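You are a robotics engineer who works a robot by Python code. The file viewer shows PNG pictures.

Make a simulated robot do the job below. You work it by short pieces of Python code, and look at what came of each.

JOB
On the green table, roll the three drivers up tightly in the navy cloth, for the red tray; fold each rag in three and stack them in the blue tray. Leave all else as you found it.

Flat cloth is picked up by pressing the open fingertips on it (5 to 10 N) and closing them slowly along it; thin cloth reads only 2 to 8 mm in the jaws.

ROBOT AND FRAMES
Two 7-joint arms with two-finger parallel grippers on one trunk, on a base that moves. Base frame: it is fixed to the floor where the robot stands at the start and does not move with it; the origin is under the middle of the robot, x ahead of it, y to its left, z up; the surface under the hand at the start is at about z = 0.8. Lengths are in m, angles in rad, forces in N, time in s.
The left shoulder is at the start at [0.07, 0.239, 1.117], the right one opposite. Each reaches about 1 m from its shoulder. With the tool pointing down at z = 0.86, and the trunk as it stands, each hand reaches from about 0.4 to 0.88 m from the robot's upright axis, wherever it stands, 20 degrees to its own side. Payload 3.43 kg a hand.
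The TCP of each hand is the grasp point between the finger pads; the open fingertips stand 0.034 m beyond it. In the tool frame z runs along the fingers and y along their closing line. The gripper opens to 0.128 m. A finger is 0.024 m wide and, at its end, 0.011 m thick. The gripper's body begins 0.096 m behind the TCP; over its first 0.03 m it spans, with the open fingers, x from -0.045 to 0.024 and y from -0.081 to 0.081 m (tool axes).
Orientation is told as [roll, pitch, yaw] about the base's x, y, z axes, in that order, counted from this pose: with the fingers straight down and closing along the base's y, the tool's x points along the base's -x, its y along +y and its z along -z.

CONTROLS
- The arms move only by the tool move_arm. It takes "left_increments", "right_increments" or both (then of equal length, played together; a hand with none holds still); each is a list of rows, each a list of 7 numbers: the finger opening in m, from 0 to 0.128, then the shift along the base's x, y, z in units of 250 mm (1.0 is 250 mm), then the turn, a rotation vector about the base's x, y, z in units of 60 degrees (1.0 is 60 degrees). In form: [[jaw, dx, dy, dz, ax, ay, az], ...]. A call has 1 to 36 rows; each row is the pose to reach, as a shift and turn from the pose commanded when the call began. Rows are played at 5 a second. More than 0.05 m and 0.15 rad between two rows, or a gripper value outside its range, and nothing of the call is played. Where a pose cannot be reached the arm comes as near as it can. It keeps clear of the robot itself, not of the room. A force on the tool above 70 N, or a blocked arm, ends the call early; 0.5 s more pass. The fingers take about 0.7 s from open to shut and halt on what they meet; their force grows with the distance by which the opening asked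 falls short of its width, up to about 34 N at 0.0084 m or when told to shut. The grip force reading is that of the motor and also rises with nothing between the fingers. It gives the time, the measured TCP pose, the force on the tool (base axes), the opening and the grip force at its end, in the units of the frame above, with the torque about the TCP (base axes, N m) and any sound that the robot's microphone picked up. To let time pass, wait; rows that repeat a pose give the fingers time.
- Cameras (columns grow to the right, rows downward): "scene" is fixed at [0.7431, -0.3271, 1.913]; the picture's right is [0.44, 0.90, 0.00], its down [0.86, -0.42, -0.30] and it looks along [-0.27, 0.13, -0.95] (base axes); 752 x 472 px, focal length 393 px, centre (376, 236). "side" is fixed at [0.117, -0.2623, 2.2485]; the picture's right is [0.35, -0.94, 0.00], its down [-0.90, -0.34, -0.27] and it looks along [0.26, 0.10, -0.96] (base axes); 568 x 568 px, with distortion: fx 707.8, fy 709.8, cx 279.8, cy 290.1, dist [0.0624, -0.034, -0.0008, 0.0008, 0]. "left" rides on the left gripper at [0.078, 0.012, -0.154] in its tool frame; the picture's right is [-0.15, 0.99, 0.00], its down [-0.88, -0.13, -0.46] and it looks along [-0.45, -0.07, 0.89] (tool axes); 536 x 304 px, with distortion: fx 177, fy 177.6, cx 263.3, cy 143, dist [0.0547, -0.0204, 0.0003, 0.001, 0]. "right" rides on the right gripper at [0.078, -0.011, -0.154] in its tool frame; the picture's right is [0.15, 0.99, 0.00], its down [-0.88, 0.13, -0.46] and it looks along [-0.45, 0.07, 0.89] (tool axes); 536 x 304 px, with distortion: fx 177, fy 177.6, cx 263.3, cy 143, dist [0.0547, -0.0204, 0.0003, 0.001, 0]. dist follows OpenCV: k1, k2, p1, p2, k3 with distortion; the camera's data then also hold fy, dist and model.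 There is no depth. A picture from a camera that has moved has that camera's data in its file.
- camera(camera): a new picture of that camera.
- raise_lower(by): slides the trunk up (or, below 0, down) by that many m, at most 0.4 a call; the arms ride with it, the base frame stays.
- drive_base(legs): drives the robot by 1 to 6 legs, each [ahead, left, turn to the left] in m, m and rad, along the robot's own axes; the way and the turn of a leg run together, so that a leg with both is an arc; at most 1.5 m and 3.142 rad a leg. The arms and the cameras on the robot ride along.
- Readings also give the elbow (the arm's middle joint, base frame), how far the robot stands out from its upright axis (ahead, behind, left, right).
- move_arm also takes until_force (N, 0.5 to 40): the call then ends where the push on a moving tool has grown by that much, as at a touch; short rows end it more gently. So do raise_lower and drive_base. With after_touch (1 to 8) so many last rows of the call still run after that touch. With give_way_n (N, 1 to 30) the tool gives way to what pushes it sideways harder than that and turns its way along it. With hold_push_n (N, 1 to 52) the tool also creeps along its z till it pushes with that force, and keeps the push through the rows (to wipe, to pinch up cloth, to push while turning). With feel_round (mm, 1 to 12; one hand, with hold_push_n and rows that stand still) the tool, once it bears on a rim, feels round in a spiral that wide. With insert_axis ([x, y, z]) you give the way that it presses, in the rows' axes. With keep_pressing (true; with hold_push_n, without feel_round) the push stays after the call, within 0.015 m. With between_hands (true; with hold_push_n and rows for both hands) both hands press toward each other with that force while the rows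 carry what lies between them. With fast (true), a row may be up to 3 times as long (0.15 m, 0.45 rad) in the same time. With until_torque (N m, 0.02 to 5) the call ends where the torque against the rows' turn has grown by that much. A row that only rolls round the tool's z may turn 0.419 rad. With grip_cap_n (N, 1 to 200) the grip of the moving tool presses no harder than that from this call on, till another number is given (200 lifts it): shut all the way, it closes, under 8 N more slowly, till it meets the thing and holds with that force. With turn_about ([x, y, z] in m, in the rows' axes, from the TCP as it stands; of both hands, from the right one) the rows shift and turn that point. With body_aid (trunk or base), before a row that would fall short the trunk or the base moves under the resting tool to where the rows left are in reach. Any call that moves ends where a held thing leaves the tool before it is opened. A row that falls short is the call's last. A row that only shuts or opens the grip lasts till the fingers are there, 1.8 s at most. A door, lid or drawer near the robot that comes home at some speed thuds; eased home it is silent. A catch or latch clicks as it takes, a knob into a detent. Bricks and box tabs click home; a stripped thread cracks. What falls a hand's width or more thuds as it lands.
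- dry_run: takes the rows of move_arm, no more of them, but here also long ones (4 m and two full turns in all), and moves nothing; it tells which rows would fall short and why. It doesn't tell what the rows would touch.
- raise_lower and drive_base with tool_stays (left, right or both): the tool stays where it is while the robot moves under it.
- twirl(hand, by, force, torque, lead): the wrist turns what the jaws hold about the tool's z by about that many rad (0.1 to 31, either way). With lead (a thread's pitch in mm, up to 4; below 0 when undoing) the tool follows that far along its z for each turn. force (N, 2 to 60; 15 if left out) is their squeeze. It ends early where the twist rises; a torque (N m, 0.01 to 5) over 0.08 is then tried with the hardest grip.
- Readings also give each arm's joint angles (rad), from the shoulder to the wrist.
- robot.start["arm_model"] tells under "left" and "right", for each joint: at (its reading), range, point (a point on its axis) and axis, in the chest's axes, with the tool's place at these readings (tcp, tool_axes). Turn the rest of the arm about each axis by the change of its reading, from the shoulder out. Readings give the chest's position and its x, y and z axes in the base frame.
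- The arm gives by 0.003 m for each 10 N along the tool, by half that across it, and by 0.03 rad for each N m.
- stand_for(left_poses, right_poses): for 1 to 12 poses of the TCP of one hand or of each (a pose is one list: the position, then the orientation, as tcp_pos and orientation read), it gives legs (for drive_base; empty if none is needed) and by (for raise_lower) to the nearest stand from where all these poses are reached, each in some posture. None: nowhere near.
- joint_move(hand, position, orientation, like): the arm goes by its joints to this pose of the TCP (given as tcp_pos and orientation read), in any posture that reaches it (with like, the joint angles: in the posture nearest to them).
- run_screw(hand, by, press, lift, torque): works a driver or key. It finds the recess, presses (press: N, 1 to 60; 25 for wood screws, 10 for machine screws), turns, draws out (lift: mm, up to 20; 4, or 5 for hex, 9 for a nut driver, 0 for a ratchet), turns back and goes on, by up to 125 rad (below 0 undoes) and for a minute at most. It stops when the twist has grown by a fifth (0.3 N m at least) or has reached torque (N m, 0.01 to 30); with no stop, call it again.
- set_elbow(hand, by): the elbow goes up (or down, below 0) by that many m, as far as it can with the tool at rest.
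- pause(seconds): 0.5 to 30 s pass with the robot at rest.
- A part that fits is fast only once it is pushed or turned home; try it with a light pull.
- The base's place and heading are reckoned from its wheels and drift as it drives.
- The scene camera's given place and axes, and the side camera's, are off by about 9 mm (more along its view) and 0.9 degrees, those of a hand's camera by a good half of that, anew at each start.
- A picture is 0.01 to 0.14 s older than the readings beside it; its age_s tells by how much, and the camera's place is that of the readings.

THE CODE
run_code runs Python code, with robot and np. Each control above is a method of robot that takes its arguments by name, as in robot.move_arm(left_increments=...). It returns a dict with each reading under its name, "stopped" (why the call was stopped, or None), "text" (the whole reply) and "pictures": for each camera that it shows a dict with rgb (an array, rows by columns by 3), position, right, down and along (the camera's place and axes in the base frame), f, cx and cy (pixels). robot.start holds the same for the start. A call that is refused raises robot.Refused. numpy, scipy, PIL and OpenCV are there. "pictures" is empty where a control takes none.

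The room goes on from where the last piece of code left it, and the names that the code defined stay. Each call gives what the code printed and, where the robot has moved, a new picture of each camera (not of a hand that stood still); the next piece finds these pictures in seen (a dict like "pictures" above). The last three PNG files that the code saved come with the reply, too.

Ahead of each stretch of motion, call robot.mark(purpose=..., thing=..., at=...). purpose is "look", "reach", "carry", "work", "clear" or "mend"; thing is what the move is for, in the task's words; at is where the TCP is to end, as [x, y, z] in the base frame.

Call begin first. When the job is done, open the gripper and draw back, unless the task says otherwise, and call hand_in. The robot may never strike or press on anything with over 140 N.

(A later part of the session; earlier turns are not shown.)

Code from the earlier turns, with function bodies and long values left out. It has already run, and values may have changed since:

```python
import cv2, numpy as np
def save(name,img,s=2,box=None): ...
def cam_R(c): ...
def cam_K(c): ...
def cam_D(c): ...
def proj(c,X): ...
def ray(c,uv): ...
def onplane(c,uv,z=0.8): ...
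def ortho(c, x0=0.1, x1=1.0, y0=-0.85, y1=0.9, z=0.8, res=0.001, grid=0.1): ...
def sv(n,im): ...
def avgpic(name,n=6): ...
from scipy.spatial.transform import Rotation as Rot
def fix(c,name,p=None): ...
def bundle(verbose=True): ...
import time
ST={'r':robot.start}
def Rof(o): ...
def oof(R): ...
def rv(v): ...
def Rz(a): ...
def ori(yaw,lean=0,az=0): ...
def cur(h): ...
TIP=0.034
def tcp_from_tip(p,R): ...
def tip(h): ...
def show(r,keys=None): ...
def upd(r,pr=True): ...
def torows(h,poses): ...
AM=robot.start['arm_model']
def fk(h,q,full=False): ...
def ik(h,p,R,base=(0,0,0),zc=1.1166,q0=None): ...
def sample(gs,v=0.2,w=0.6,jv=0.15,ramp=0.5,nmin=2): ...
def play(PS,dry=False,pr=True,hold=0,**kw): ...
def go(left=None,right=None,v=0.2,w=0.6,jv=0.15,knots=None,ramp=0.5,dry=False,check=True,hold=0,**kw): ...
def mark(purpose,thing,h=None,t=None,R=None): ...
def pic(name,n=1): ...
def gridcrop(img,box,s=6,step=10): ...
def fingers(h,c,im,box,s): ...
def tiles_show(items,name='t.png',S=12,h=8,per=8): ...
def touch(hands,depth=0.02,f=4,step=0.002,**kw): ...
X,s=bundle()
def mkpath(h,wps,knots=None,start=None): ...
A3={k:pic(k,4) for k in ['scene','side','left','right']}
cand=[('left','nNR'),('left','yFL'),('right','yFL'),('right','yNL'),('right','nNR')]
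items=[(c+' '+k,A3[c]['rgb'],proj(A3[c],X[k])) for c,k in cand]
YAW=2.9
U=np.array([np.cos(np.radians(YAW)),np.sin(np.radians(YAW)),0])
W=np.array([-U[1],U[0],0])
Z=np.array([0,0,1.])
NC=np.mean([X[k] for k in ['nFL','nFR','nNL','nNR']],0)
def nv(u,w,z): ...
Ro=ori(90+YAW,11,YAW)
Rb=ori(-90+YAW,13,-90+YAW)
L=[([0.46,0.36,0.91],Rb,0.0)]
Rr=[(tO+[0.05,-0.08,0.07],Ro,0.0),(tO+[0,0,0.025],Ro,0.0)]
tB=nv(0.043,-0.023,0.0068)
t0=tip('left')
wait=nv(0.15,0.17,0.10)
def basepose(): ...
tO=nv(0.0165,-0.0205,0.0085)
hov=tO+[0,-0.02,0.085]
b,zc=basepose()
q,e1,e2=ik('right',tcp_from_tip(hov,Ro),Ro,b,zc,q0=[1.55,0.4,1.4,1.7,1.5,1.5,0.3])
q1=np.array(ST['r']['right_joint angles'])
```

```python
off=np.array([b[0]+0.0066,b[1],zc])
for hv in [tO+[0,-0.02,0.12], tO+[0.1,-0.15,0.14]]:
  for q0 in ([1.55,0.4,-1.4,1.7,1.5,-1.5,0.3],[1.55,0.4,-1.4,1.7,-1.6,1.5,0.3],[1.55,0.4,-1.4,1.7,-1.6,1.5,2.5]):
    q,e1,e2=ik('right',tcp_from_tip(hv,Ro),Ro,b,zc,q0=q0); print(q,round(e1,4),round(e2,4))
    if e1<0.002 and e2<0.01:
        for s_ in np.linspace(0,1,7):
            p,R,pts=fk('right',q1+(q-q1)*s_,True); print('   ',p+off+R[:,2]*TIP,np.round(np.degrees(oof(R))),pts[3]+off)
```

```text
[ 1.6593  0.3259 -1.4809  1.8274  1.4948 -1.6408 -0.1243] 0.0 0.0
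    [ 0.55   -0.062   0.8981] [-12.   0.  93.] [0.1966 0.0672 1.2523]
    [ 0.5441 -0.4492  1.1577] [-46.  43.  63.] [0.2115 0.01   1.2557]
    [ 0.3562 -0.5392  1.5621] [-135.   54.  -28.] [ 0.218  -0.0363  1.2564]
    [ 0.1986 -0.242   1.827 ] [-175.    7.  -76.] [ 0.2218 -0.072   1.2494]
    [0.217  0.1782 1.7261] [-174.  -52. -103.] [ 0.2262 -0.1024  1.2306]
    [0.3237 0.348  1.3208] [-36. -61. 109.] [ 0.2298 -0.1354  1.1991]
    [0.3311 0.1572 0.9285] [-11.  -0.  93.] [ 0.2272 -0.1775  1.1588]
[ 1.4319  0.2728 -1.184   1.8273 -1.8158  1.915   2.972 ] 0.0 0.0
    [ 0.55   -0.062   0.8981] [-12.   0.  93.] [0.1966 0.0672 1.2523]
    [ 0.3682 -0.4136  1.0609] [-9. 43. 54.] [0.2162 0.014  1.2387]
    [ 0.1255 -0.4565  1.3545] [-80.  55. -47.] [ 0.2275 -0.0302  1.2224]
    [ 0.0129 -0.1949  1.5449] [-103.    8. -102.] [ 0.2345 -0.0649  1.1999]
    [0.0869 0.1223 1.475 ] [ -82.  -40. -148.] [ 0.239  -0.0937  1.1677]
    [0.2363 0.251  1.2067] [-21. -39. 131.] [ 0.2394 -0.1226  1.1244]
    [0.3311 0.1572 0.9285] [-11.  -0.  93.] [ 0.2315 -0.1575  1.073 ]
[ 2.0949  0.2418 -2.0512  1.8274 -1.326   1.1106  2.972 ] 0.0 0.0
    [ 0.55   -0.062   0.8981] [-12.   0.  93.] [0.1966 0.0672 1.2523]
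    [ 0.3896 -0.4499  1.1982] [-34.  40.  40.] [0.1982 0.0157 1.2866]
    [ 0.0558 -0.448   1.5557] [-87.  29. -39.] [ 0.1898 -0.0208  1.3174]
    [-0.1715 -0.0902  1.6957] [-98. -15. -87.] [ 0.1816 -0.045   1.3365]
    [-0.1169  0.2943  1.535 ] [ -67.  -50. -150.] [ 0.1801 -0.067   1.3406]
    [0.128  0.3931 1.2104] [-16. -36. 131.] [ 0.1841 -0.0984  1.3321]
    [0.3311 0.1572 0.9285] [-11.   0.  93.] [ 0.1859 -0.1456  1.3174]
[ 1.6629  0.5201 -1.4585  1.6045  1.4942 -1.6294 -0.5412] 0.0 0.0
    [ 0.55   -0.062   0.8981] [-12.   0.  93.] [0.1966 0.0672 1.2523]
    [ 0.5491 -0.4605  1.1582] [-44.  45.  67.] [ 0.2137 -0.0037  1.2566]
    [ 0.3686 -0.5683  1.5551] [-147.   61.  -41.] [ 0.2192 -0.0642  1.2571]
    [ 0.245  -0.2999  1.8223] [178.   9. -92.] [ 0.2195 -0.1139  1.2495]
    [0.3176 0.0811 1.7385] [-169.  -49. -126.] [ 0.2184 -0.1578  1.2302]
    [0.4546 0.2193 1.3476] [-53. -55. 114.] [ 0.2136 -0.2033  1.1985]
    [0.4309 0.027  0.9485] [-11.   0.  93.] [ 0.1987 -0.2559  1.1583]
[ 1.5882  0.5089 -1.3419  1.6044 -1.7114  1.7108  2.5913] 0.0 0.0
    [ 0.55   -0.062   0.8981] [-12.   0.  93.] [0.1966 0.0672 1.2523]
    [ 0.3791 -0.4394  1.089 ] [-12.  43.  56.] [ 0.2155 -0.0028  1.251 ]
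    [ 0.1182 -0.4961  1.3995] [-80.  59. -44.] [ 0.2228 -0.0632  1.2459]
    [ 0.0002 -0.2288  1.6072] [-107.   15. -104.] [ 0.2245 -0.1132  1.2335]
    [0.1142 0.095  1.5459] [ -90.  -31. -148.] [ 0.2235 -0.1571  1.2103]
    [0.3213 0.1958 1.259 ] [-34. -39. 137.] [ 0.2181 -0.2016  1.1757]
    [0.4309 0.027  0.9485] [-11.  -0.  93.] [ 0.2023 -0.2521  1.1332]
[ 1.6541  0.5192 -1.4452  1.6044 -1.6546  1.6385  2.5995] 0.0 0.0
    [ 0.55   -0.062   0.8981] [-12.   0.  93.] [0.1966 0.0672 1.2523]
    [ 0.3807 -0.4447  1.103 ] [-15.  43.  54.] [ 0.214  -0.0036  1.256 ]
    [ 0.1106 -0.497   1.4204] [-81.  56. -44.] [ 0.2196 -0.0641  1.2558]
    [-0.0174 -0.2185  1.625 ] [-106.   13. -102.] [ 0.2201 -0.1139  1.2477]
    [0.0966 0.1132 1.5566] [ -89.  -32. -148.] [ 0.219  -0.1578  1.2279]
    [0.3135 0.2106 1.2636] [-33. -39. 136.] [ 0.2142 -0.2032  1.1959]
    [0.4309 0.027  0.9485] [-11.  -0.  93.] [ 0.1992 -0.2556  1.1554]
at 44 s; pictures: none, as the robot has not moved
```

```python
hv=np.array([0.42,0.0,1.0])
mark('carry','orange driver',t=tO,R=Ro)
r=upd(robot.raise_lower(by=0.13))
b,zc=basepose()
q,e1,e2=ik('right',tcp_from_tip(hv,Ro),Ro,b,zc,q0=[1.55,0.4,-1.4,1.7,1.5,-1.5,-0.3]); print(q,e1,e2)
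try:
    r=upd(robot.joint_move(hand='right',position=[float(x) for x in tcp_from_tip(hv,Ro)],orientation=[float(x) for x in oof(Ro)],like=[float(x) for x in q]))
except robot.Refused as e: print('refused',e)
```

```text
stopped: None clock 46.0
left tip [0.455  0.3748 1.0287] ori [ -0.2   0.  -87.2] F [-0.8, 0.2, -0.8] w 0.0386 gf 0.1 q [1.574, 0.524, -1.417, 1.351, 1.536, -1.723, -0.698] elb [0.199, 0.596, 1.253]
right tip [ 0.5531 -0.0596  1.0193] ori [-11.1   0.5  93.2] F [-0.4, 0.5, -0.9] w 0.0045 gf 34.2 q [1.963, -0.382, 2.33, 1.124, 1.059, 1.065, 0.977] elb [0.196, 0.068, 1.381]
trunk travel left (down, up): [-0.726, 0.214] | robot x, y, heading: [-0.2592, 0.1677, 0.002] | stands out: [0.85, 0.3, 0.51, 0.33] | chest position: [-0.2515, 0.1708, 1.2461]
[ 1.5488  0.6017 -1.4943  1.6947  1.3986 -1.5409 -0.5303] 7.019638288445546e-08 5.525437185424836e-07
refused it found no way there; nothing moved
at 46 s; pictures: scene, right, left, side
```

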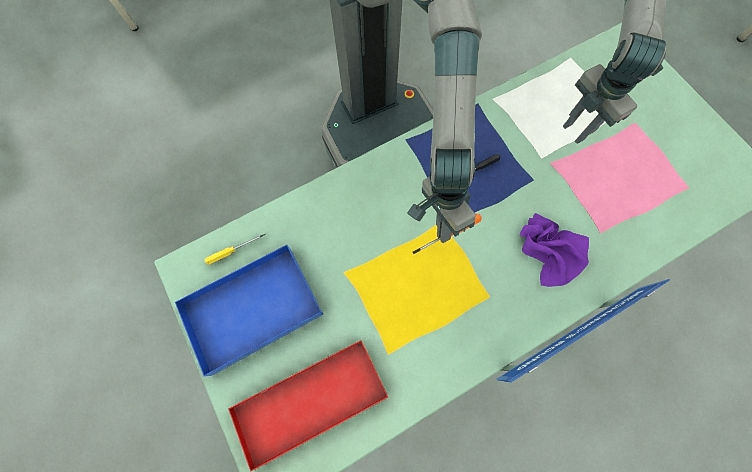

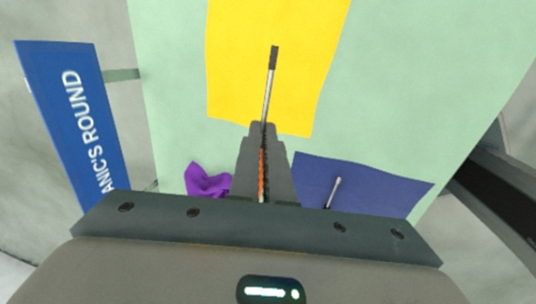

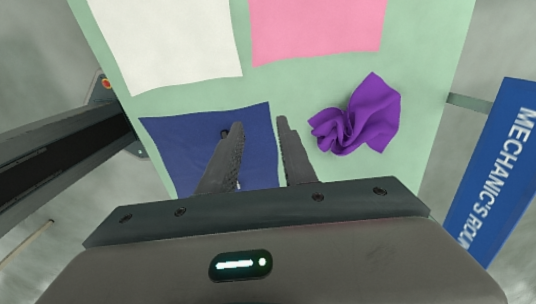

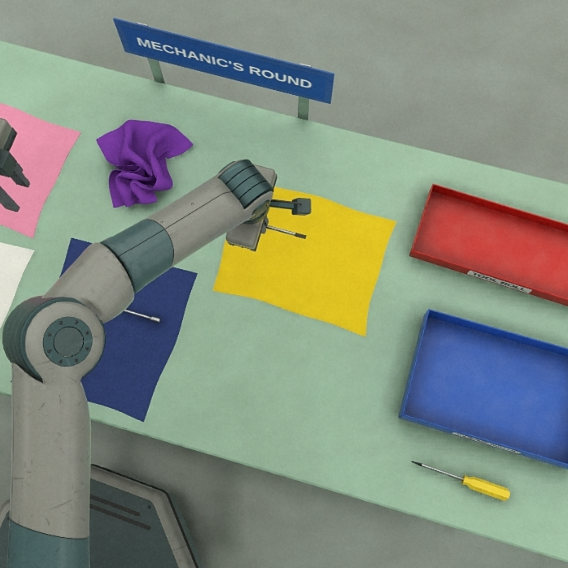

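```python
from scipy.optimize import minimize
off=np.array([b[0]+0.0066,b[1],zc]); qa=np.array(ST['r']['right_joint angles']); qb=q.copy(); rg=np.array(AM['right']['range'])
AX={h:np.array(AM[h]['axis'])/np.linalg.norm(AM[h]['axis'],axis=1,keepdims=True) for h in AM}
def fkb(h,Q):
    m=AM[h]; n=len(Q); R=np.tile(np.eye(3),(n,1,1)); t=np.zeros((n,3)); pts=[]
    for i in range(7):
        p=np.array(m['point'][i]); pts.append(R@p+t)
        Ri=Rot.from_rotvec(AX[h][i][None]*(Q[:,i]-m['at'][i])[:,None]).as_matrix()
        t=np.einsum('nij,nj->ni',R,p-Ri@p)+t; R=R@Ri
    return R@np.array(m['tcp'])+t,R@np.array(m['tool_axes']).T,np.stack(pts,1)
def segs(vias):
    Qs=[qa]+list(vias)+[qb]; out=[]
    for a_,b_ in zip(Qs[:-1],Qs[1:]):
        Q=a_+(b_-a_)*np.linspace(0,1,13)[:,None]; p,R,pts=fkb('right',Q); p=p+off
        d=p[-1]-p[0]; tt=np.clip((p-p[0])@d/max(d@d,1e-9),0,1); dev=np.linalg.norm(p-p[0]-tt[:,None]*d,axis=1)
        out.append((p,R,pts+off,dev,min(p[0,2],p[-1,2])-p[:,2].min()))
    return out
def cost(x,nv_):
    vias=x.reshape(nv_,7); c=0
    for p,R,pts,dev,sink in segs(vias):
        c+=np.sum(np.linalg.norm(np.diff(p,axis=0),axis=1))+0.1*np.sum(Rot.from_matrix(R[1:]@R[:-1].transpose(0,2,1)).magnitude())
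        c+=300*np.sum(np.maximum(dev-0.16,0)**2)+1000*max(sink-0.03,0)**2+300*np.sum(np.maximum(1.0-pts[:,3,2],0)**2)+300*np.sum(np.maximum(p[:,0]-0.70,0)**2)+300*np.sum(np.maximum(1.0-p[:,2],0)**2)+300*np.sum(np.maximum(p[:,1]-0.06,0)**2)
    return c
rng=np.random.default_rng(0)
res={}
for nv_ in (1,2):
    best=None
    for k in range(5):
        x0=np.concatenate([qa+(qb-qa)*(i+1)/(nv_+1)+rng.normal(0,.4,7) for i in range(nv_)])
        lo=np.tile(rg[:,0]+0.1,nv_);hi=np.tile(rg[:,1]-0.1,nv_); lo[3::7]=0.25
        s_=minimize(cost,np.clip(x0,lo,hi),args=(nv_,),bounds=list(zip(lo,hi)),method='L-BFGS-B',options={'maxiter':60})
        if best is None or s_.fun<best.fun: best=s_
    res[nv_]=best.x.reshape(nv_,7); print(nv_,best.fun,res[nv_])
    for p,R,pts,dev,sink in segs(res[nv_]):
        print(' dev',dev.max(),'sink',sink)
        for i in range(0,13,3): print('    ',p[i],R[i][:,2],pts[i,3])
```

```text
1 2.1281949280013723 [[ 1.4542  0.3742  0.978   0.25    1.4189 -1.4057 -0.8127]]
 dev 0.16353640250313548 sink 0.0
     [ 0.5429 -0.0627  1.0608] [ 0.2018  0.002  -0.9794] [0.1965 0.0665 1.3828]
     [ 0.6783 -0.3096  1.1978] [ 0.6877 -0.4952 -0.531 ] [ 0.2273 -0.0183  1.3472]
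     [ 0.7016 -0.4279  1.3819] [ 0.7755 -0.5905  0.2234] [ 0.2375 -0.1021  1.3047]
     [ 0.6771 -0.3837  1.466 ] [ 0.6856 -0.118   0.7184] [ 0.228  -0.1811  1.2612]
     [ 0.6149 -0.2932  1.3819] [0.495  0.5158 0.6993] [ 0.2014 -0.253   1.2214]
 dev 0.16206035110588896 sink 0.0
     [ 0.6149 -0.2932  1.3819] [0.495  0.5158 0.6993] [ 0.2014 -0.253   1.2214]
     [ 0.5943 -0.2557  1.4344] [0.5929 0.7674 0.2444] [ 0.1985 -0.2606  1.2432]
     [ 0.5744 -0.1309  1.4186] [ 0.5913  0.7486 -0.3   ] [ 0.1965 -0.2646  1.2535]
     [ 0.5306 -0.0102  1.2672] [ 0.455   0.462  -0.7613] [ 0.1929 -0.2717  1.252 ]
     [ 0.4132 -0.0017  1.0334] [ 0.1906  0.0093 -0.9817] [ 0.1845 -0.2868  1.2427]
2 1.5136578067422948 [[ 0.9289 -0.3014  1.4192  0.7103  1.842  -1.2717  0.4345]
 [ 0.8669  0.3211 -0.1429  0.5016  2.2162 -1.9071 -0.7869]]
 dev 0.15405044850179733 sink 0.0
     [ 0.5429 -0.0627  1.0608] [ 0.2018  0.002  -0.9794] [0.1965 0.0665 1.3828]
     [ 0.6524 -0.1719  1.0178] [ 0.5987 -0.3412 -0.7247] [0.222  0.0541 1.2867]
     [ 0.7008 -0.2265  1.0223] [ 0.8169 -0.5263 -0.2363] [0.2228 0.0429 1.1871]
     [ 0.6812 -0.2031  1.0287] [ 0.8422 -0.4514  0.295 ] [0.1991 0.0332 1.0901]
     [ 0.5876 -0.1275  0.9998] [ 0.678  -0.2149  0.703 ] [0.1522 0.025  1.0014]
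 dev 0.1175804098888381 sink 0.0
     [ 0.5876 -0.1275  0.9998] [ 0.678  -0.2149  0.703 ] [0.1522 0.025  1.0014]
     [ 0.5786 -0.1129  1.0903] [0.4944 0.1479 0.8566] [ 0.1629 -0.0368  1.0001]
     [ 0.5491 -0.0751  1.1131] [0.3015 0.5128 0.8039] [ 0.1651 -0.095   1.0019]
     [ 0.5046 -0.05    1.0748] [0.1129 0.7875 0.6059] [ 0.1593 -0.1497  1.0051]
     [ 0.4445 -0.0623  1.    ] [-0.0691  0.9318  0.3565] [ 0.1458 -0.202   1.0088]
 dev 0.05049951615659952 sink 0.0
     [ 0.4445 -0.0623  1.    ] [-0.0691  0.9318  0.3565] [ 0.1458 -0.202   1.0088]
     [ 0.4519 -0.0023  1.0479] [-0.2516  0.9458 -0.2052] [ 0.1743 -0.2206  1.0689]
     [0.4457 0.0274 1.0589] [-0.2206  0.6904 -0.689 ] [ 0.1899 -0.2406  1.1293]
     [0.4342 0.025  1.0504] [-0.0363  0.3238 -0.9454] [ 0.193  -0.2625  1.1877]
     [ 0.4132 -0.0017  1.0334] [ 0.1906  0.0093 -0.9817] [ 0.1845 -0.2868  1.2427]
at 46 s; pictures: none, as the robot has not moved
```

```python
def cost(x,nv_):
    vias=x.reshape(nv_,7); c=0
    Qs=np.array([qa]+list(vias)+[qb]); c+=0.03*np.abs(np.diff(Qs,axis=0)).max(1).sum()
    for p,R,pts,dev,sink in segs(vias):
        c+=np.sum(np.linalg.norm(np.diff(p,axis=0),axis=1))+0.15*np.sum(Rot.from_matrix(R[1:]@R[:-1].transpose(0,2,1)).magnitude())
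        c+=300*np.sum(np.maximum(dev-0.16,0)**2)+1000*max(sink-0.03,0)**2+300*np.sum(np.maximum(0.98-pts[:,3,2],0)**2)+300*np.sum(np.maximum(p[:,0]-0.74,0)**2)+300*np.sum(np.maximum(0.98-p[:,2],0)**2)+300*np.sum(np.maximum(p[:,1]-0.06,0)**2)+2*np.sum(np.maximum(R[:,2,2]+0.1,0)**2)
    return c
t_=time.time()
def opt(nv_,seeds):
    best=None
    for x0 in seeds:
        lo=np.tile(rg[:,0]+0.1,nv_);hi=np.tile(rg[:,1]-0.1,nv_); lo[3::7]=0.2
        s_=minimize(cost,np.clip(np.ravel(x0),lo,hi),args=(nv_,),bounds=list(zip(lo,hi)),method='L-BFGS-B',options={'maxiter':70})
        print('  seed',s_.fun)
        if best is None or s_.fun<best.fun: best=s_
    v=best.x.reshape(nv_,7); print(nv_,best.fun,v)
    for p,R,pts,dev,sink in segs(v):
        print(' dev',dev.max(),'sink',sink)
        for i in range(0,13,3): print('    ',p[i],R[i][:,2],R[i][:,0],pts[i,3])
    return v
v2=opt(2,[[[1.35,-.1,2.2,.3,1.0,0.3,0.],[1.3,.2,-1.3,.3,1.5,-.3,0.5]],[[1.3,0,0,.3,0,1.2,1.],[1.5,.3,-1.4,.8,0,0,1.]],[[1.35,-.1,1.5,.3,0.5,0.3,1.],[1.3,.2,-1.,.3,0.5,-.3,1.]]])
print(time.time()-t_)
```

```text
seed 2.2971040117804713
  seed 2.2261175886391875
  seed 2.204151306743949
2 2.204151306743949 [[ 1.276   0.2343  2.3     0.2     0.2247 -0.441   0.1699]
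 [ 1.2399  0.2435 -0.6433  0.4749 -0.0085 -0.9972  0.7313]]
 dev 0.01043061246673757 sink 0.0
     [ 0.5429 -0.0627  1.0608] [ 0.2018  0.002  -0.9794] [ 0.0565 -0.9984  0.0096] [0.1965 0.0665 1.3828]
     [ 0.6308 -0.1782  1.0141] [ 0.4261 -0.2622 -0.8659] [ 0.282  -0.8709  0.4025] [0.23   0.0023 1.3191]
     [ 0.7001 -0.2707  0.9921] [ 0.665  -0.4035 -0.6285] [ 0.3977 -0.521   0.7553] [ 0.2425 -0.0636  1.2473]
     [ 0.739  -0.3226  0.9857] [ 0.872  -0.3616 -0.33  ] [ 0.3473 -0.0183  0.9376] [ 0.2324 -0.1297  1.1745]
     [ 0.7352 -0.3265  0.9789] [ 0.9906 -0.1213 -0.0636] [0.1141 0.4738 0.8733] [ 0.2004 -0.1945  1.1081]
 dev 0.008442135458678975 sink 0.0
     [ 0.7352 -0.3265  0.9789] [ 0.9906 -0.1213 -0.0636] [0.1141 0.4738 0.8733] [ 0.2004 -0.1945  1.1081]
     [ 0.7304 -0.3216  0.9859] [ 0.9756  0.0685 -0.2086] [0.0305 0.8987 0.4376] [ 0.2035 -0.2035  1.1264]
     [ 0.7232 -0.3098  0.988 ] [ 0.8701  0.0913 -0.4844] [-0.1666  0.9794 -0.1146] [ 0.2108 -0.196   1.1431]
     [ 0.7127 -0.2956  0.9859] [ 0.7125 -0.1395 -0.6877] [-0.4056  0.718  -0.5658] [ 0.2176 -0.1765  1.148 ]
     [ 0.6991 -0.2779  0.9809] [ 0.6    -0.5052 -0.6204] [-0.6017  0.2261 -0.7661] [ 0.2195 -0.1555  1.1365]
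 dev 0.15515290750850483 sink 0.0
     [ 0.6991 -0.2779  0.9809] [ 0.6    -0.5052 -0.6204] [-0.6017  0.2261 -0.7661] [ 0.2195 -0.1555  1.1365]
     [ 0.7112 -0.1984  1.0788] [ 0.7078 -0.3262 -0.6267] [-0.6804 -0.076  -0.7289] [ 0.2183 -0.1879  1.1655]
     [ 0.6677 -0.0994  1.1141] [ 0.6993 -0.1186 -0.705 ] [-0.6578 -0.4928 -0.5696] [ 0.2121 -0.2207  1.1933]
     [ 0.5659 -0.0227  1.0882] [ 0.5243  0.0209 -0.8513] [-0.4151 -0.8667 -0.2769] [ 0.2009 -0.2538  1.2192]
     [ 0.4132 -0.0017  1.0334] [ 0.1906  0.0093 -0.9817] [ 0.0486 -0.9988 -0.    ] [ 0.1845 -0.2868  1.2427]
3.909597396850586
at 46 s; pictures: none, as the robot has not moved
```

```python
lo=np.tile(rg[:,0]+0.1,2);hi=np.tile(rg[:,1]-0.1,2); lo[3::7]=0.4
s_=minimize(cost,np.clip(v2.ravel(),lo,hi),args=(2,),bounds=list(zip(lo,hi)),method='L-BFGS-B',options={'maxiter':80}); v2=s_.x.reshape(2,7); print(v2)
ok=True
for p,R,pts,dev,sink in segs(v2):
    tipp=p+R[:,:,2]*0.027; e1=tipp+R[:,:,0]*0.09; e2=tipp-R[:,:,0]*0.11
    print('dev',dev.max(),'sink',sink,'low',min(e1[:,2].min(),e2[:,2].min()),'far',max(e1[:,0].max(),e2[:,0].max()),'elbow',pts[:,3,2].min())
    ok&=min(e1[:,2].min(),e2[:,2].min())>0.86 and max(e1[:,0].max(),e2[:,0].max())<0.87
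def jm(h,qv,p=None,R=None):
    if p is None:
        p,R=fk(h,qv); CH=np.array(ST['r']['chest axes']).T; p=CH@p+np.array(ST['r']['chest position']); R=CH@R
    return upd(robot.joint_move(hand=h,position=[float(x) for x in p],orientation=[float(x) for x in oof(R)],like=[float(x) for x in qv]))
if ok:
    try:
        r=jm('right',v2[0]); assert not r['stopped'] and np.abs(np.array(r['right_joint angles'])-v2[0]).max()<0.5
        r=jm('right',v2[1]); assert not r['stopped'] and np.abs(np.array(r['right_joint angles'])-v2[1]).max()<0.5
        r=jm('right',qb,tcp_from_tip(hv,Ro),Ro)
    except Exception as e: print('stopped:',repr(e))
```

```text
[[ 1.3601  0.1526  2.4625  0.4008  0.0574 -0.5508  0.0697]
 [ 1.1589  0.0821 -0.8506  0.645  -0.337  -1.358   0.753 ]]
dev 0.01795212771820117 sink 0.0 low 0.8707764431613844 far 0.7960085376751231 elbow 1.1356779221476339
dev 0.018729693068796696 sink 0.0 low 0.8848306550728194 far 0.7763467193476027 elbow 1.0963666770567295
dev 0.09540153345568775 sink 0.0 low 0.9129350879363257 far 0.7730585718151249 elbow 1.0963666770567295
stopped: Refused('it found no way there; nothing moved')
at 46 s; pictures: scene, side
```

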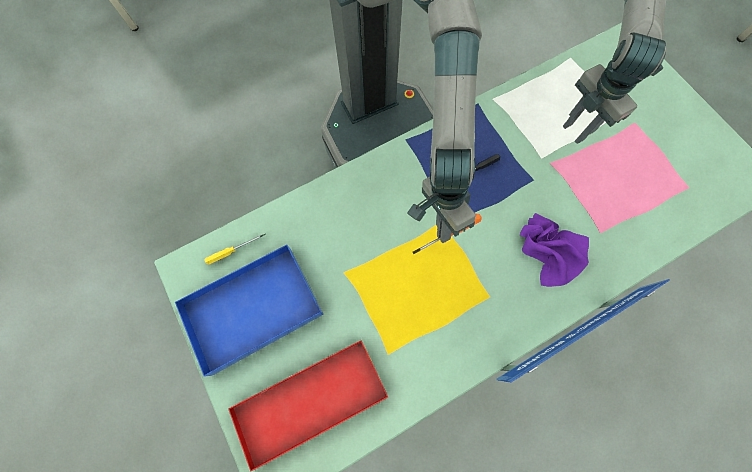

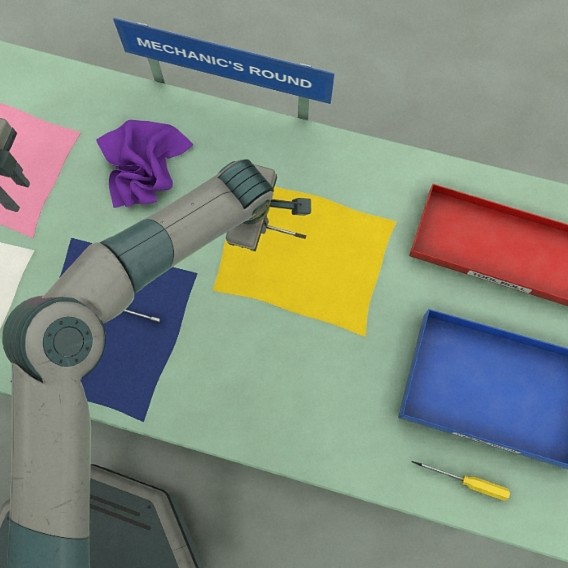

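```python
p,R,pts,dev,sink=segs(v2)[0]
r=go(right=[(p[4]+R[4][:,2]*TIP,R[4],0.0)],v=0.15,w=0.6)
qa=np.array(r['right_joint angles'])
```

```text
dry 9 every row is in reach
stopped: None clock 48.2
left tip [0.4545 0.3747 1.0299] ori [ -0.1   0.  -87.2] F [-0.1, -0.3, -0.6] w 0.0386 gf 0.2 q [1.576, 0.525, -1.415, 1.353, 1.538, -1.724, -0.696] elb [0.198, 0.596, 1.253]
right tip [ 0.6634 -0.2111  0.9731] ori [-17.1  33.2 117.1] F [0.1, 0.6, 0.3] w 0.0045 gf 33.4 q [1.735, -0.258, 2.208, 0.932, 1.002, 0.567, 0.522] elb [0.23, 0.015, 1.296]
right joints allow a turn about the tool's z of: [2.443, -3.84] | trunk travel left (down, up): [-0.726, 0.214] | robot x, y, heading: [-0.2592, 0.1677, 0.002] | stands out: [0.94, 0.3, 0.51, 0.4] | chest position: [-0.2515, 0.1705, 1.2461]
at 48 s; pictures: scene, right, side
```

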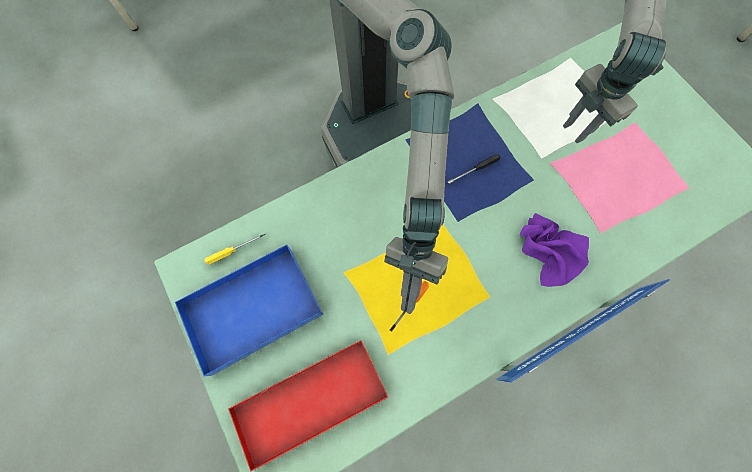

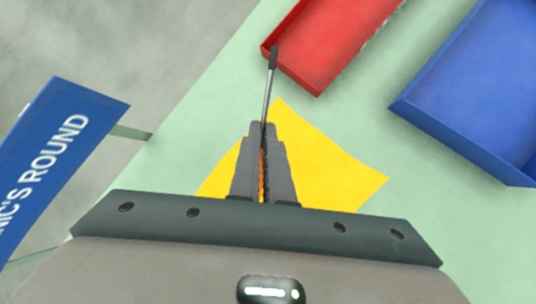

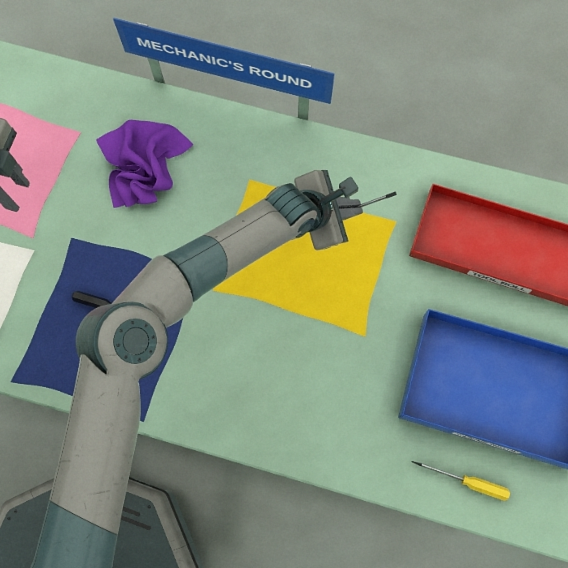

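```python
def report(v):
    ok=True
    for p,R,pts,dev,sink in segs(v):
        tipp=p+R[:,:,2]*0.027; e1=tipp+R[:,:,0]*0.09; e2=tipp-R[:,:,0]*0.11
        print('dev',dev.max(),'sink',sink,'low',min(e1[:,2].min(),e2[:,2].min()),'far',max(e1[:,0].max(),e2[:,0].max()),'elbow',pts[:,3,2].min(),'up',R[:,2,2].max())
        ok&=min(e1[:,2].min(),e2[:,2].min())>0.86 and max(e1[:,0].max(),e2[:,0].max())<0.87 and dev.max()<0.19
    return ok
lo=rg[:,0]+0.25;hi=rg[:,1]-0.25; lo[3]=0.45
s1=minimize(cost,np.clip(v2[1],lo,hi),args=(1,),bounds=list(zip(lo,hi)),method='L-BFGS-B',options={'maxiter':80}); v1=s1.x.reshape(1,7); print(s1.fun,v1,report(v1))
lo=np.tile(lo,2);hi=np.tile(hi,2)
s2=minimize(cost,np.clip(v2.ravel(),lo,hi),args=(2,),bounds=list(zip(lo,hi)),method='L-BFGS-B',options={'maxiter':80}); v2=s2.x.reshape(2,7); print(s2.fun,v2,report(v2))
print(ST['r']['chest axes'])
```

```text
dev 0.21475166548818997 sink 0.03301174219783132 low 0.8914798522354738 far 0.8017164881644704 elbow 0.9679586079493401 up 0.3281654258920867
dev 0.18162394012691785 sink 0.0 low 0.9438616400865838 far 0.727638256479998 elbow 0.9679586079493401 up 0.3281654258920867
6.060204262141735 [[ 0.773  -0.1514 -0.1426  0.7953 -1.918  -1.3402  1.9056]] False
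dev 0.02257596761822876 sink 0.0 low 0.8807878626822006 far 0.7935449751931332 elbow 1.1380802757336368 up -0.07740551300293942
dev 0.035012988492819724 sink 0.0 low 0.8934104500826882 far 0.7775826050082462 elbow 1.0699324421377108 up -0.07740551300293895
dev 0.08687362864720088 sink 0.0 low 0.9231658441922586 far 0.719103810403643 elbow 1.0699324421377105 up -0.5817623815251225
1.9013212991726243 [[ 1.3596  0.1087  2.3156  0.45    0.1608 -0.5542  0.0053]
 [ 1.0862  0.0619 -0.7351  0.9471 -0.2773 -1.7246  0.6087]] True
[[1.0, 0.0004, -0.0054], [-0.0004, 1.0, -0.0006], [0.0054, 0.0006, 1.0]]
at 48 s; pictures: none, as the robot has not moved
```

```python
stage=0
try:
    r=jm('right',v2[0]); stage=1; assert not r['stopped'] and np.abs(np.array(r['right_joint angles'])-v2[0]).max()<0.5
    r=jm('right',v2[1]); stage=2; assert not r['stopped'] and np.abs(np.array(r['right_joint angles'])-v2[1]).max()<0.5
    r=jm('right',qb,tcp_from_tip(hv,Ro),Ro); stage=3
except Exception as e: print('stopped:',stage,repr(e))
```

```text
stopped: None clock 52.0
left tip [0.4546 0.374  1.03  ] ori [ -0.1   0.1 -87.2] F [-0.5, 0.0, -0.1] w 0.0386 gf 0.0 q [1.576, 0.524, -1.415, 1.353, 1.538, -1.724, -0.696] elb [0.198, 0.596, 1.253]
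right tip [ 0.7728 -0.2837  0.9718] ori [  82.8   49.6 -100.8] F [-2.2, 1.3, 0.6] w 0.0045 gf 34.2 q [1.375, 0.068, 2.234, 0.539, 0.195, -0.602, 0.059] elb [0.225, -0.124, 1.144]
trunk travel left (down, up): [-0.726, 0.214] | robot x, y, heading: [-0.2592, 0.1677, 0.002] | stands out: [1.03, 0.3, 0.51, 0.51] | chest position: [-0.2516, 0.1698, 1.2457]
stopped: 1 Refused('it found no way there; nothing moved')
at 52 s; pictures: scene, right, side
```

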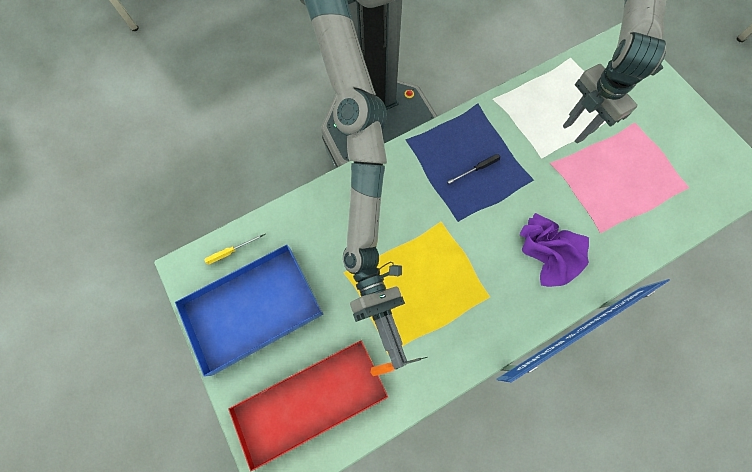

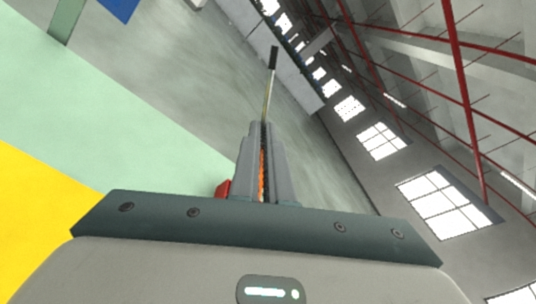

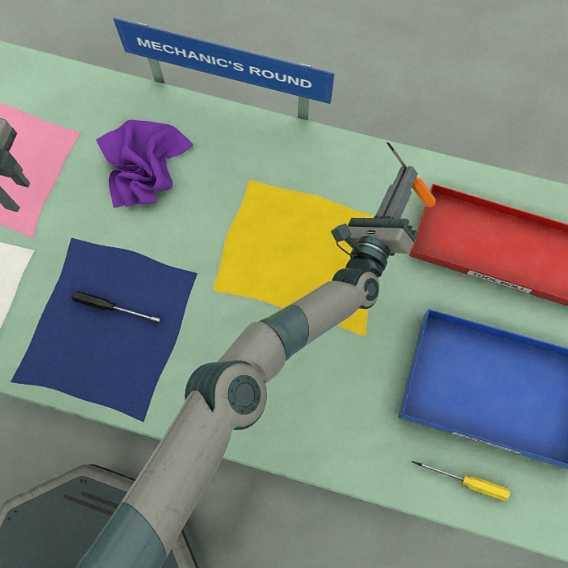

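```python
qa=np.array(ST['r']['right_joint angles'])
cands=[]
for q6m,q3hi in ((1.25,-0.7),(1.0,-1.0),(0.7,-1.2),(1.25,0.3),(0.9,0.8)):
    lo=rg[:,0]+0.25;hi=rg[:,1]-0.25; lo[3]=0.55; lo[5]=-q6m; lo[1]=0.1; hi[2]=q3hi
    s1=minimize(cost,np.clip(v2[1],lo,hi),args=(1,),bounds=list(zip(lo,hi)),method='L-BFGS-B',options={'maxiter':80}); v1=s1.x.reshape(1,7); ok=report(v1); print(s1.fun,v1,ok)
    if ok: cands.append(v1[0])
stage=0
for v in cands:
    try:
        r=jm('right',v); stage=1; break
    except robot.Refused as e: print('refused',v,e)
```

```text
dev 0.032044965022674544 sink 0.0 low 0.8984641757592678 far 0.7731454937551835 elbow 1.066249141197377 up -0.07088795134928236
dev 0.10502509650585405 sink 0.0 low 0.8984641757592678 far 0.7708061001256429 elbow 1.066249141197377 up -0.3168961484205537
1.4874290028574744 [[ 1.0766  0.1    -0.7443  0.7296 -0.5215 -1.25    1.0334]] True
dev 0.04679868039300121 sink 0.0 low 0.8994622509114678 far 0.7731454937551835 elbow 1.080219124629771 up -0.07088795134928236
dev 0.08097795448281375 sink 0.0 low 0.9018444800009708 far 0.7836391855566595 elbow 1.080219124629771 up -0.10069926830379303
1.5092113029961611 [[ 1.1259  0.1507 -1.      0.55   -0.604  -1.      1.4723]] True
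dev 0.12177893114514622 sink 0.0 low 0.8927492322227235 far 0.7828712548743337 elbow 1.0869285493248282 up -0.07088795134928236
dev 0.07898456769715552 sink 0.0 low 0.8927492322227235 far 0.7923406885243355 elbow 1.0869285493248282 up -0.08531580860257561
1.6584595809844664 [[ 1.1441  0.3217 -1.2     0.55   -0.5379 -0.7     1.4742]] True
dev 0.03204337274387651 sink 0.0 low 0.8984592586092767 far 0.7731454937551835 elbow 1.0662452595172804 up -0.07088795134928236
dev 0.10502441824461366 sink 0.0 low 0.8984592586092769 far 0.7708038859749928 elbow 1.0662452595172804 up -0.31689302388914503
1.4874290027147352 [[ 1.0766  0.1    -0.7443  0.7296 -0.5215 -1.25    1.0335]] True
dev 0.03194787552839096 sink 0.0 low 0.8879924015978007 far 0.7731454937551835 elbow 1.0758909121864928 up -0.07088795134928236
dev 0.12405732615995584 sink 0.0 low 0.8879924015978008 far 0.7900510816673454 elbow 1.0758909121864928 up -0.21112799241467195
1.5128586712342729 [[ 1.0999  0.1374 -0.7425  0.55   -0.637  -0.9     1.5016]] True
refused [ 1.0766  0.1    -0.7443  0.7296 -0.5215 -1.25    1.0334] it found no way there; nothing moved
stopped: None clock 59.6
left tip [0.4551 0.3744 1.03  ] ori [ -0.1   0.1 -87.2] F [-0.6, 0.1, -0.2] w 0.0386 gf 0.0 q [1.576, 0.524, -1.415, 1.349, 1.538, -1.724, -0.698] elb [0.199, 0.596, 1.253]
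right tip [ 0.7366 -0.2011  0.9826] ori [-61.1 -77.1  21.9] F [-1.1, 0.7, 1.3] w 0.0045 gf 33.9 q [1.107, 0.164, -0.955, 0.602, -0.623, -1.019, 1.435] elb [0.202, -0.113, 1.072]
trunk travel left (down, up): [-0.726, 0.214] | robot x, y, heading: [-0.2592, 0.1677, 0.002] | stands out: [1.0, 0.3, 0.51, 0.38] | chest position: [-0.2516, 0.1701, 1.2457]
at 60 s; pictures: scene, right, side
```

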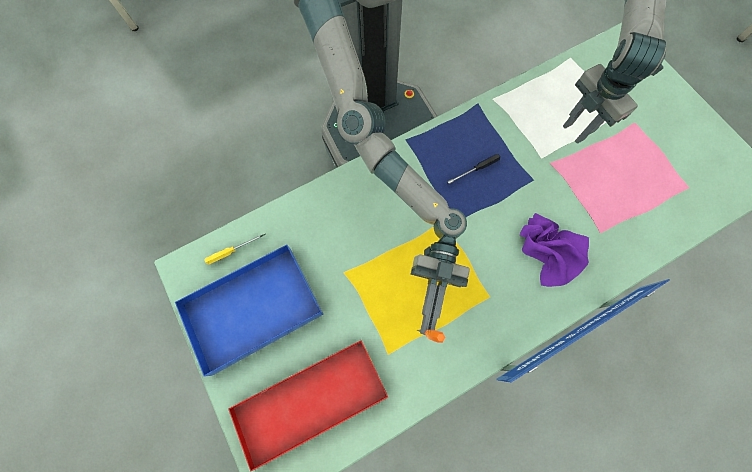

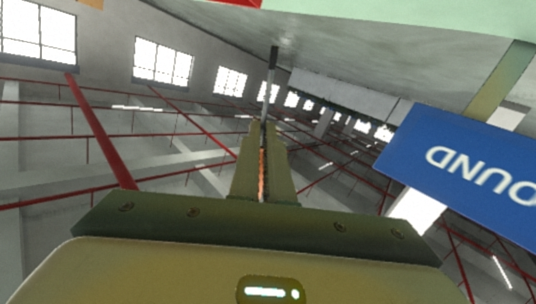

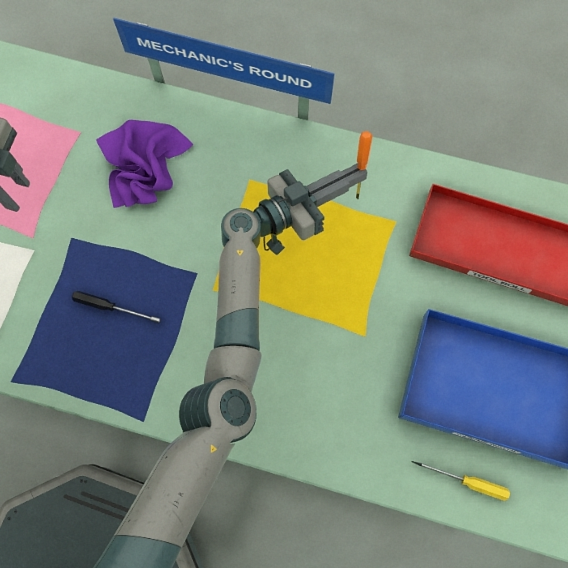

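```python
A4={k:pic(k,4) for k in ['scene','side']}
def orthoN(c,u0=-0.2,u1=0.2,w0=-0.18,w1=0.18,z=0.803,res=0.0005,grid=0.02,O=None,UU=None,gam=1.0):
    O=NC if O is None else np.array(O,float); UU=U if UU is None else np.array(UU,float); WW=np.array([-UU[1],UU[0],0])
    us=np.arange(u1,u0,-res); ws=np.arange(w1,w0,-res); A,B=np.meshgrid(us,ws,indexing='ij')
    Pw=O+A[...,None]*UU+B[...,None]*WW; Pw[...,2]=z
    uv=proj(c,Pw).astype(np.float32); im=cv2.remap(c['rgb'],uv[...,0],uv[...,1],cv2.INTER_CUBIC)
    if gam!=1: im=(255*(im/255.)**gam).astype(np.uint8)
    if grid:
        ov=im.copy()
        for x in np.arange(np.ceil(u0/grid),u1/grid):
            k=int(round((u1-x*grid)/res)); cv2.line(ov,(0,k),(im.shape[1],k),(255,255,255),1)
        for x in np.arange(np.ceil(w0/grid),w1/grid):
            k=int(round((w1-x*grid)/res)); cv2.line(ov,(k,0),(k,im.shape[0]),(255,255,255),1)
        im=cv2.addWeighted(im,0.82,ov,0.18,0)
        for x in np.arange(np.ceil(u0/grid),u1/grid):
            k=int(round((u1-x*grid)/res)); cv2.putText(im,'%d'%round(x*grid*1000),(2,k+4),0,0.38,(255,0,0),1)
        for x in np.arange(np.ceil(w0/grid),w1/grid):
            k=int(round((w1-x*grid)/res)); cv2.putText(im,'%d'%round(x*grid*1000),(k-12,11),0,0.38,(255,0,0),1)
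    return im
sv('a.png',np.hstack([orthoN(A4[c],z=0.814,gam=0.6) for c in ['scene','side']]))
qa=np.array(ST['r']['right_joint angles'])
hv=tO+[0.0,-0.01,0.11]
qb,e1,e2=ik('right',tcp_from_tip(hv,Ro),Ro,b,zc,q0=[1.5,0.4,-1.4,1.7,1.5,-1.5,-0.3]); print(qb,e1,e2)
if report([]):
    try: r=jm('right',qb,tcp_from_tip(hv,Ro),Ro)
    except robot.Refused as e: print('refused',e)
```

```text
[ 1.4309  0.3064 -1.5687  1.8176  1.2445 -1.5438 -0.1048] 1.0617523455625777e-07 1.2703018753423744e-06
dev 0.14574629602497058 sink 0.0 low 0.9049817790938476 far 0.7709489604585761 elbow 1.0741868088549276 up -0.10155077310714418
stopped: None clock 64.4
left tip [0.4551 0.3746 1.0299] ori [ -0.1   0.  -87.2] F [0.0, 0.3, 0.1] w 0.0386 gf 0.0 q [1.576, 0.522, -1.415, 1.347, 1.538, -1.724, -0.7] elb [0.199, 0.595, 1.253]
right tip [0.3312 0.1683 0.9185] ori [-11.    0.2  92.8] F [0.5, -0.1, -0.2] w 0.0045 gf 34.0 q [1.415, 0.309, -1.536, 1.834, 1.229, -1.58, -0.101] elb [0.225, -0.169, 1.182]
trunk travel left (down, up): [-0.726, 0.214] | robot x, y, heading: [-0.2592, 0.1677, 0.002] | stands out: [0.78, 0.3, 0.51, 0.4] | chest position: [-0.2521, 0.1705, 1.2457]
at 64 s; pictures: scene, right, side, a.png
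```

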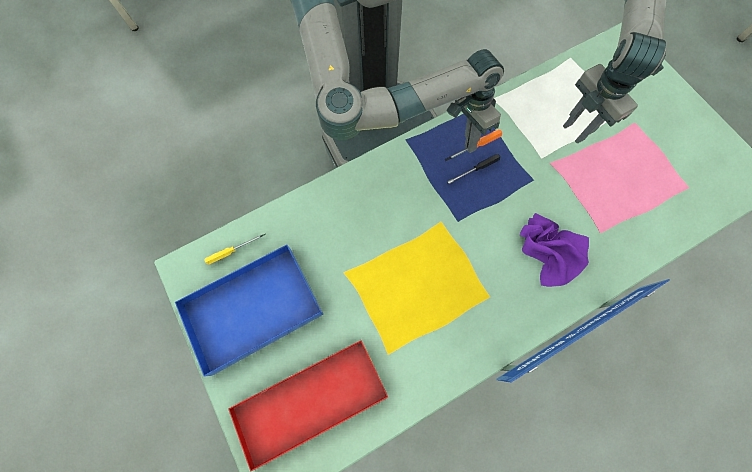

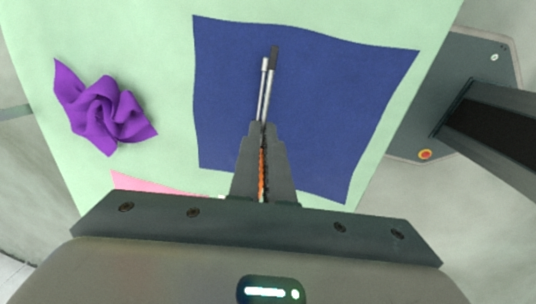

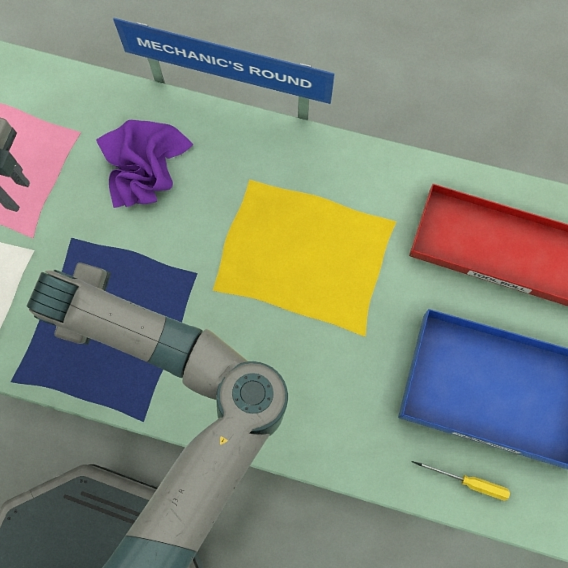

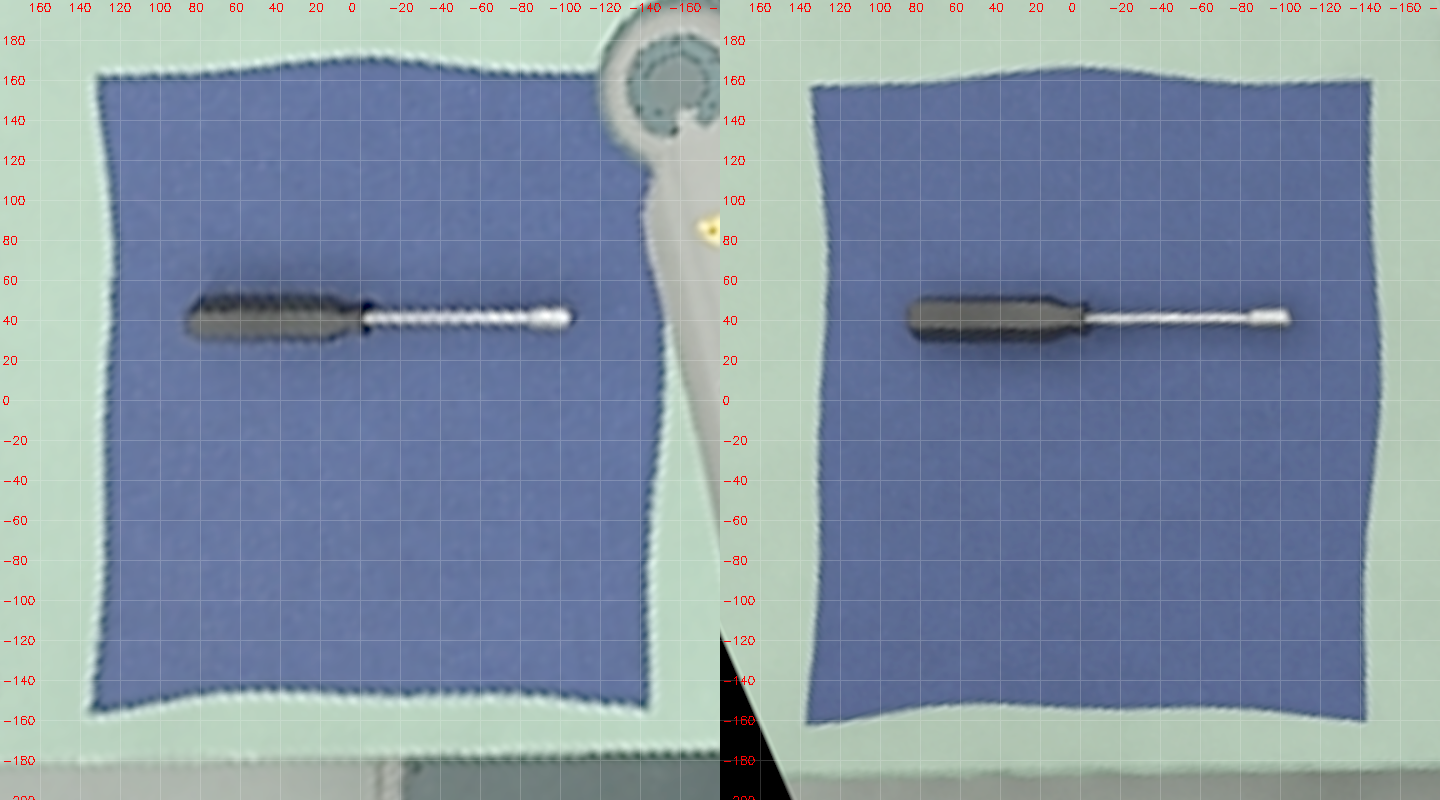

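```python
tO=nv(0.0155,-0.021,0.0083)
mark('carry','orange driver',t=tO,R=Ro)
r=go(right=[(tO+[-0.003,0,0.03],Ro,0.0),(tO,Ro,0.0)],v=0.09,ramp=0.7,pr=False)
print(r['stopped'],tip('right'),r['right_ft_force'])
sv('a.png',np.hstack([orthoN(A4[c],-0.08,0.08,-0.14,0.14,z=0.812,O=[0.268,-0.57,0],UU=[1,0,0],res=0.0004) for c in ['scene','side']]))
```

```text
dry 10 every row is in reach
None [0.3304 0.1781 0.8079] [0.1, 0.2, -0.1]
at 67 s; pictures: scene, right, side, a.png
```

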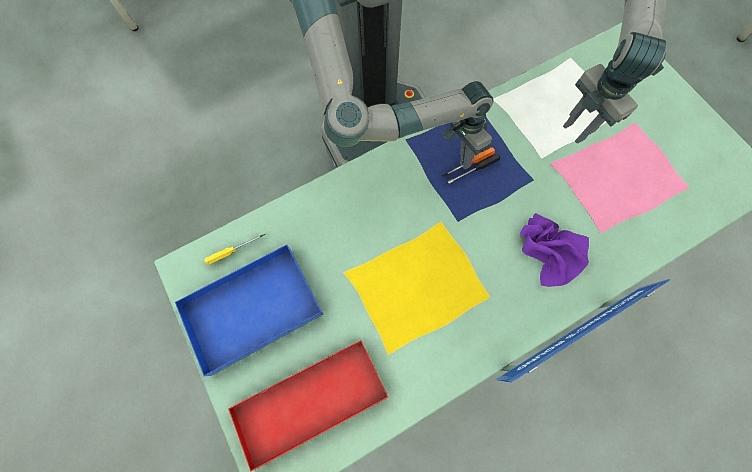

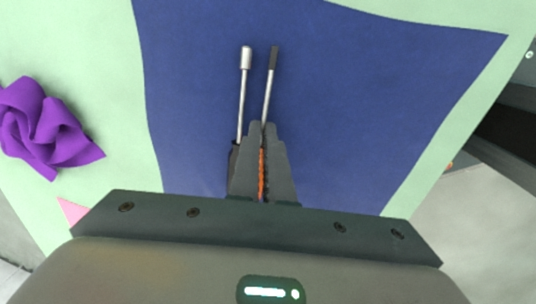

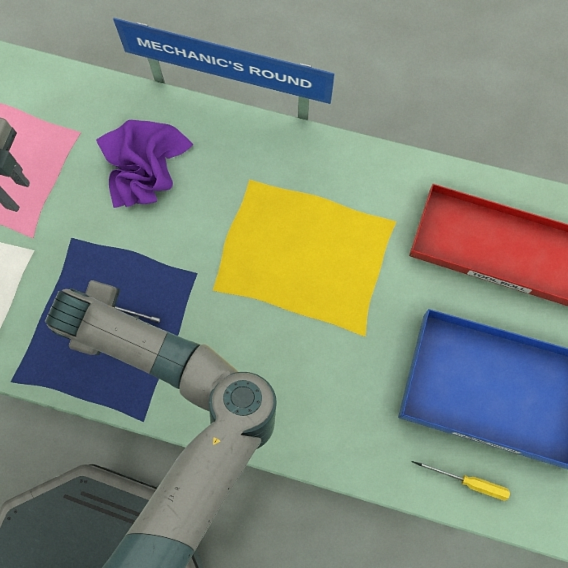

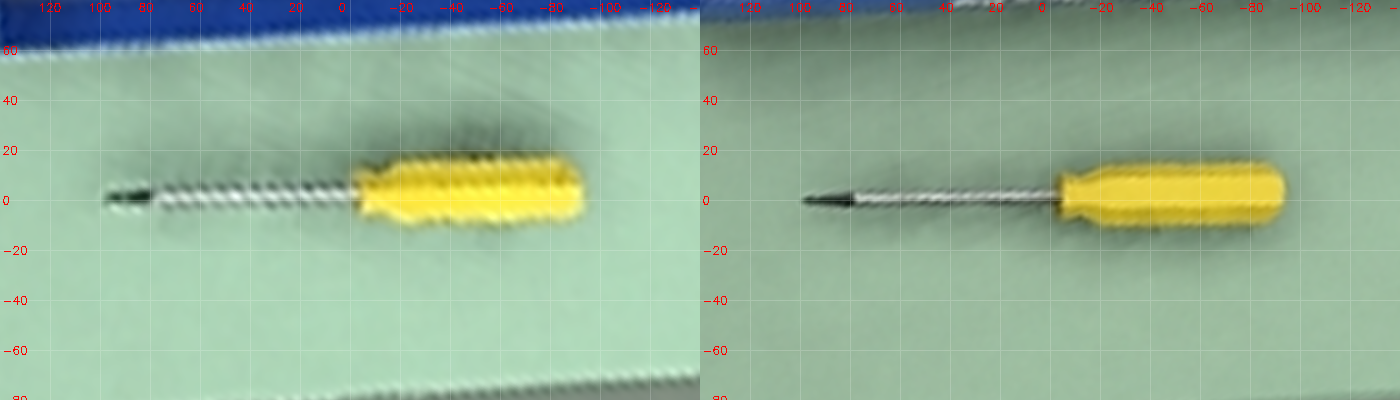

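```python
t0=tip('right'); Ry=ori(91); tY=np.array([0.2705,-0.608,0.806])
mark('clear','orange driver',t=t0+[0,0,0.05],R=Ro)
r=play({'right':[(cur('right')[0],cur('right')[1],0.014)]*2},pr=False)
mark('reach','yellow driver',t=tY,R=Ry)
r=go(right=[(t0-Ro[:,2]*0.04,None,0.014),([0.29,-0.1,0.90],Ry,0.04),([0.272,-0.52,0.90],Ry,0.05),(tY+[0,0,0.045],Ry,0.05)],v=0.23)
c=pic('right',2); sv('a.png',orthoN(c,-0.08,0.08,-0.14,0.14,z=0.812,O=[0.268,-0.57,0],UU=[1,0,0],res=0.0004))
sv('b.png',np.hstack([orthoN(pic(c,3),z=0.814,gam=0.6) for c in ['scene','side']]))
```

```text
dry 22 every row is in reach
stopped: None clock 73.2
left tip [0.455  0.373  1.0303] ori [ -0.1   0.1 -87.2] F [-1.1, 0.1, -0.3] w 0.0386 gf 0.0 q [1.576, 0.522, -1.415, 1.342, 1.538, -1.724, -0.703] elb [0.199, 0.595, 1.253]
right tip [ 0.2708 -0.6085  0.8516] ori [ 0.3 -0.1 91.5] F [0.2, 0.2, 0.2] w 0.0507 gf 0.0 q [1.286, 1.257, -1.529, 0.925, 1.639, -1.337, -1.937] elb [-0.031, -0.467, 1.201]
right joints allow a turn about the tool's z of: [4.887, -1.047] | trunk travel left (down, up): [-0.726, 0.214] | robot x, y, heading: [-0.2592, 0.1677, 0.002] | stands out: [0.78, 0.3, 0.5, 0.88] | chest position: [-0.2532, 0.1677, 1.2455]
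at 73 s; pictures: scene, right, side, a.png, b.png
```

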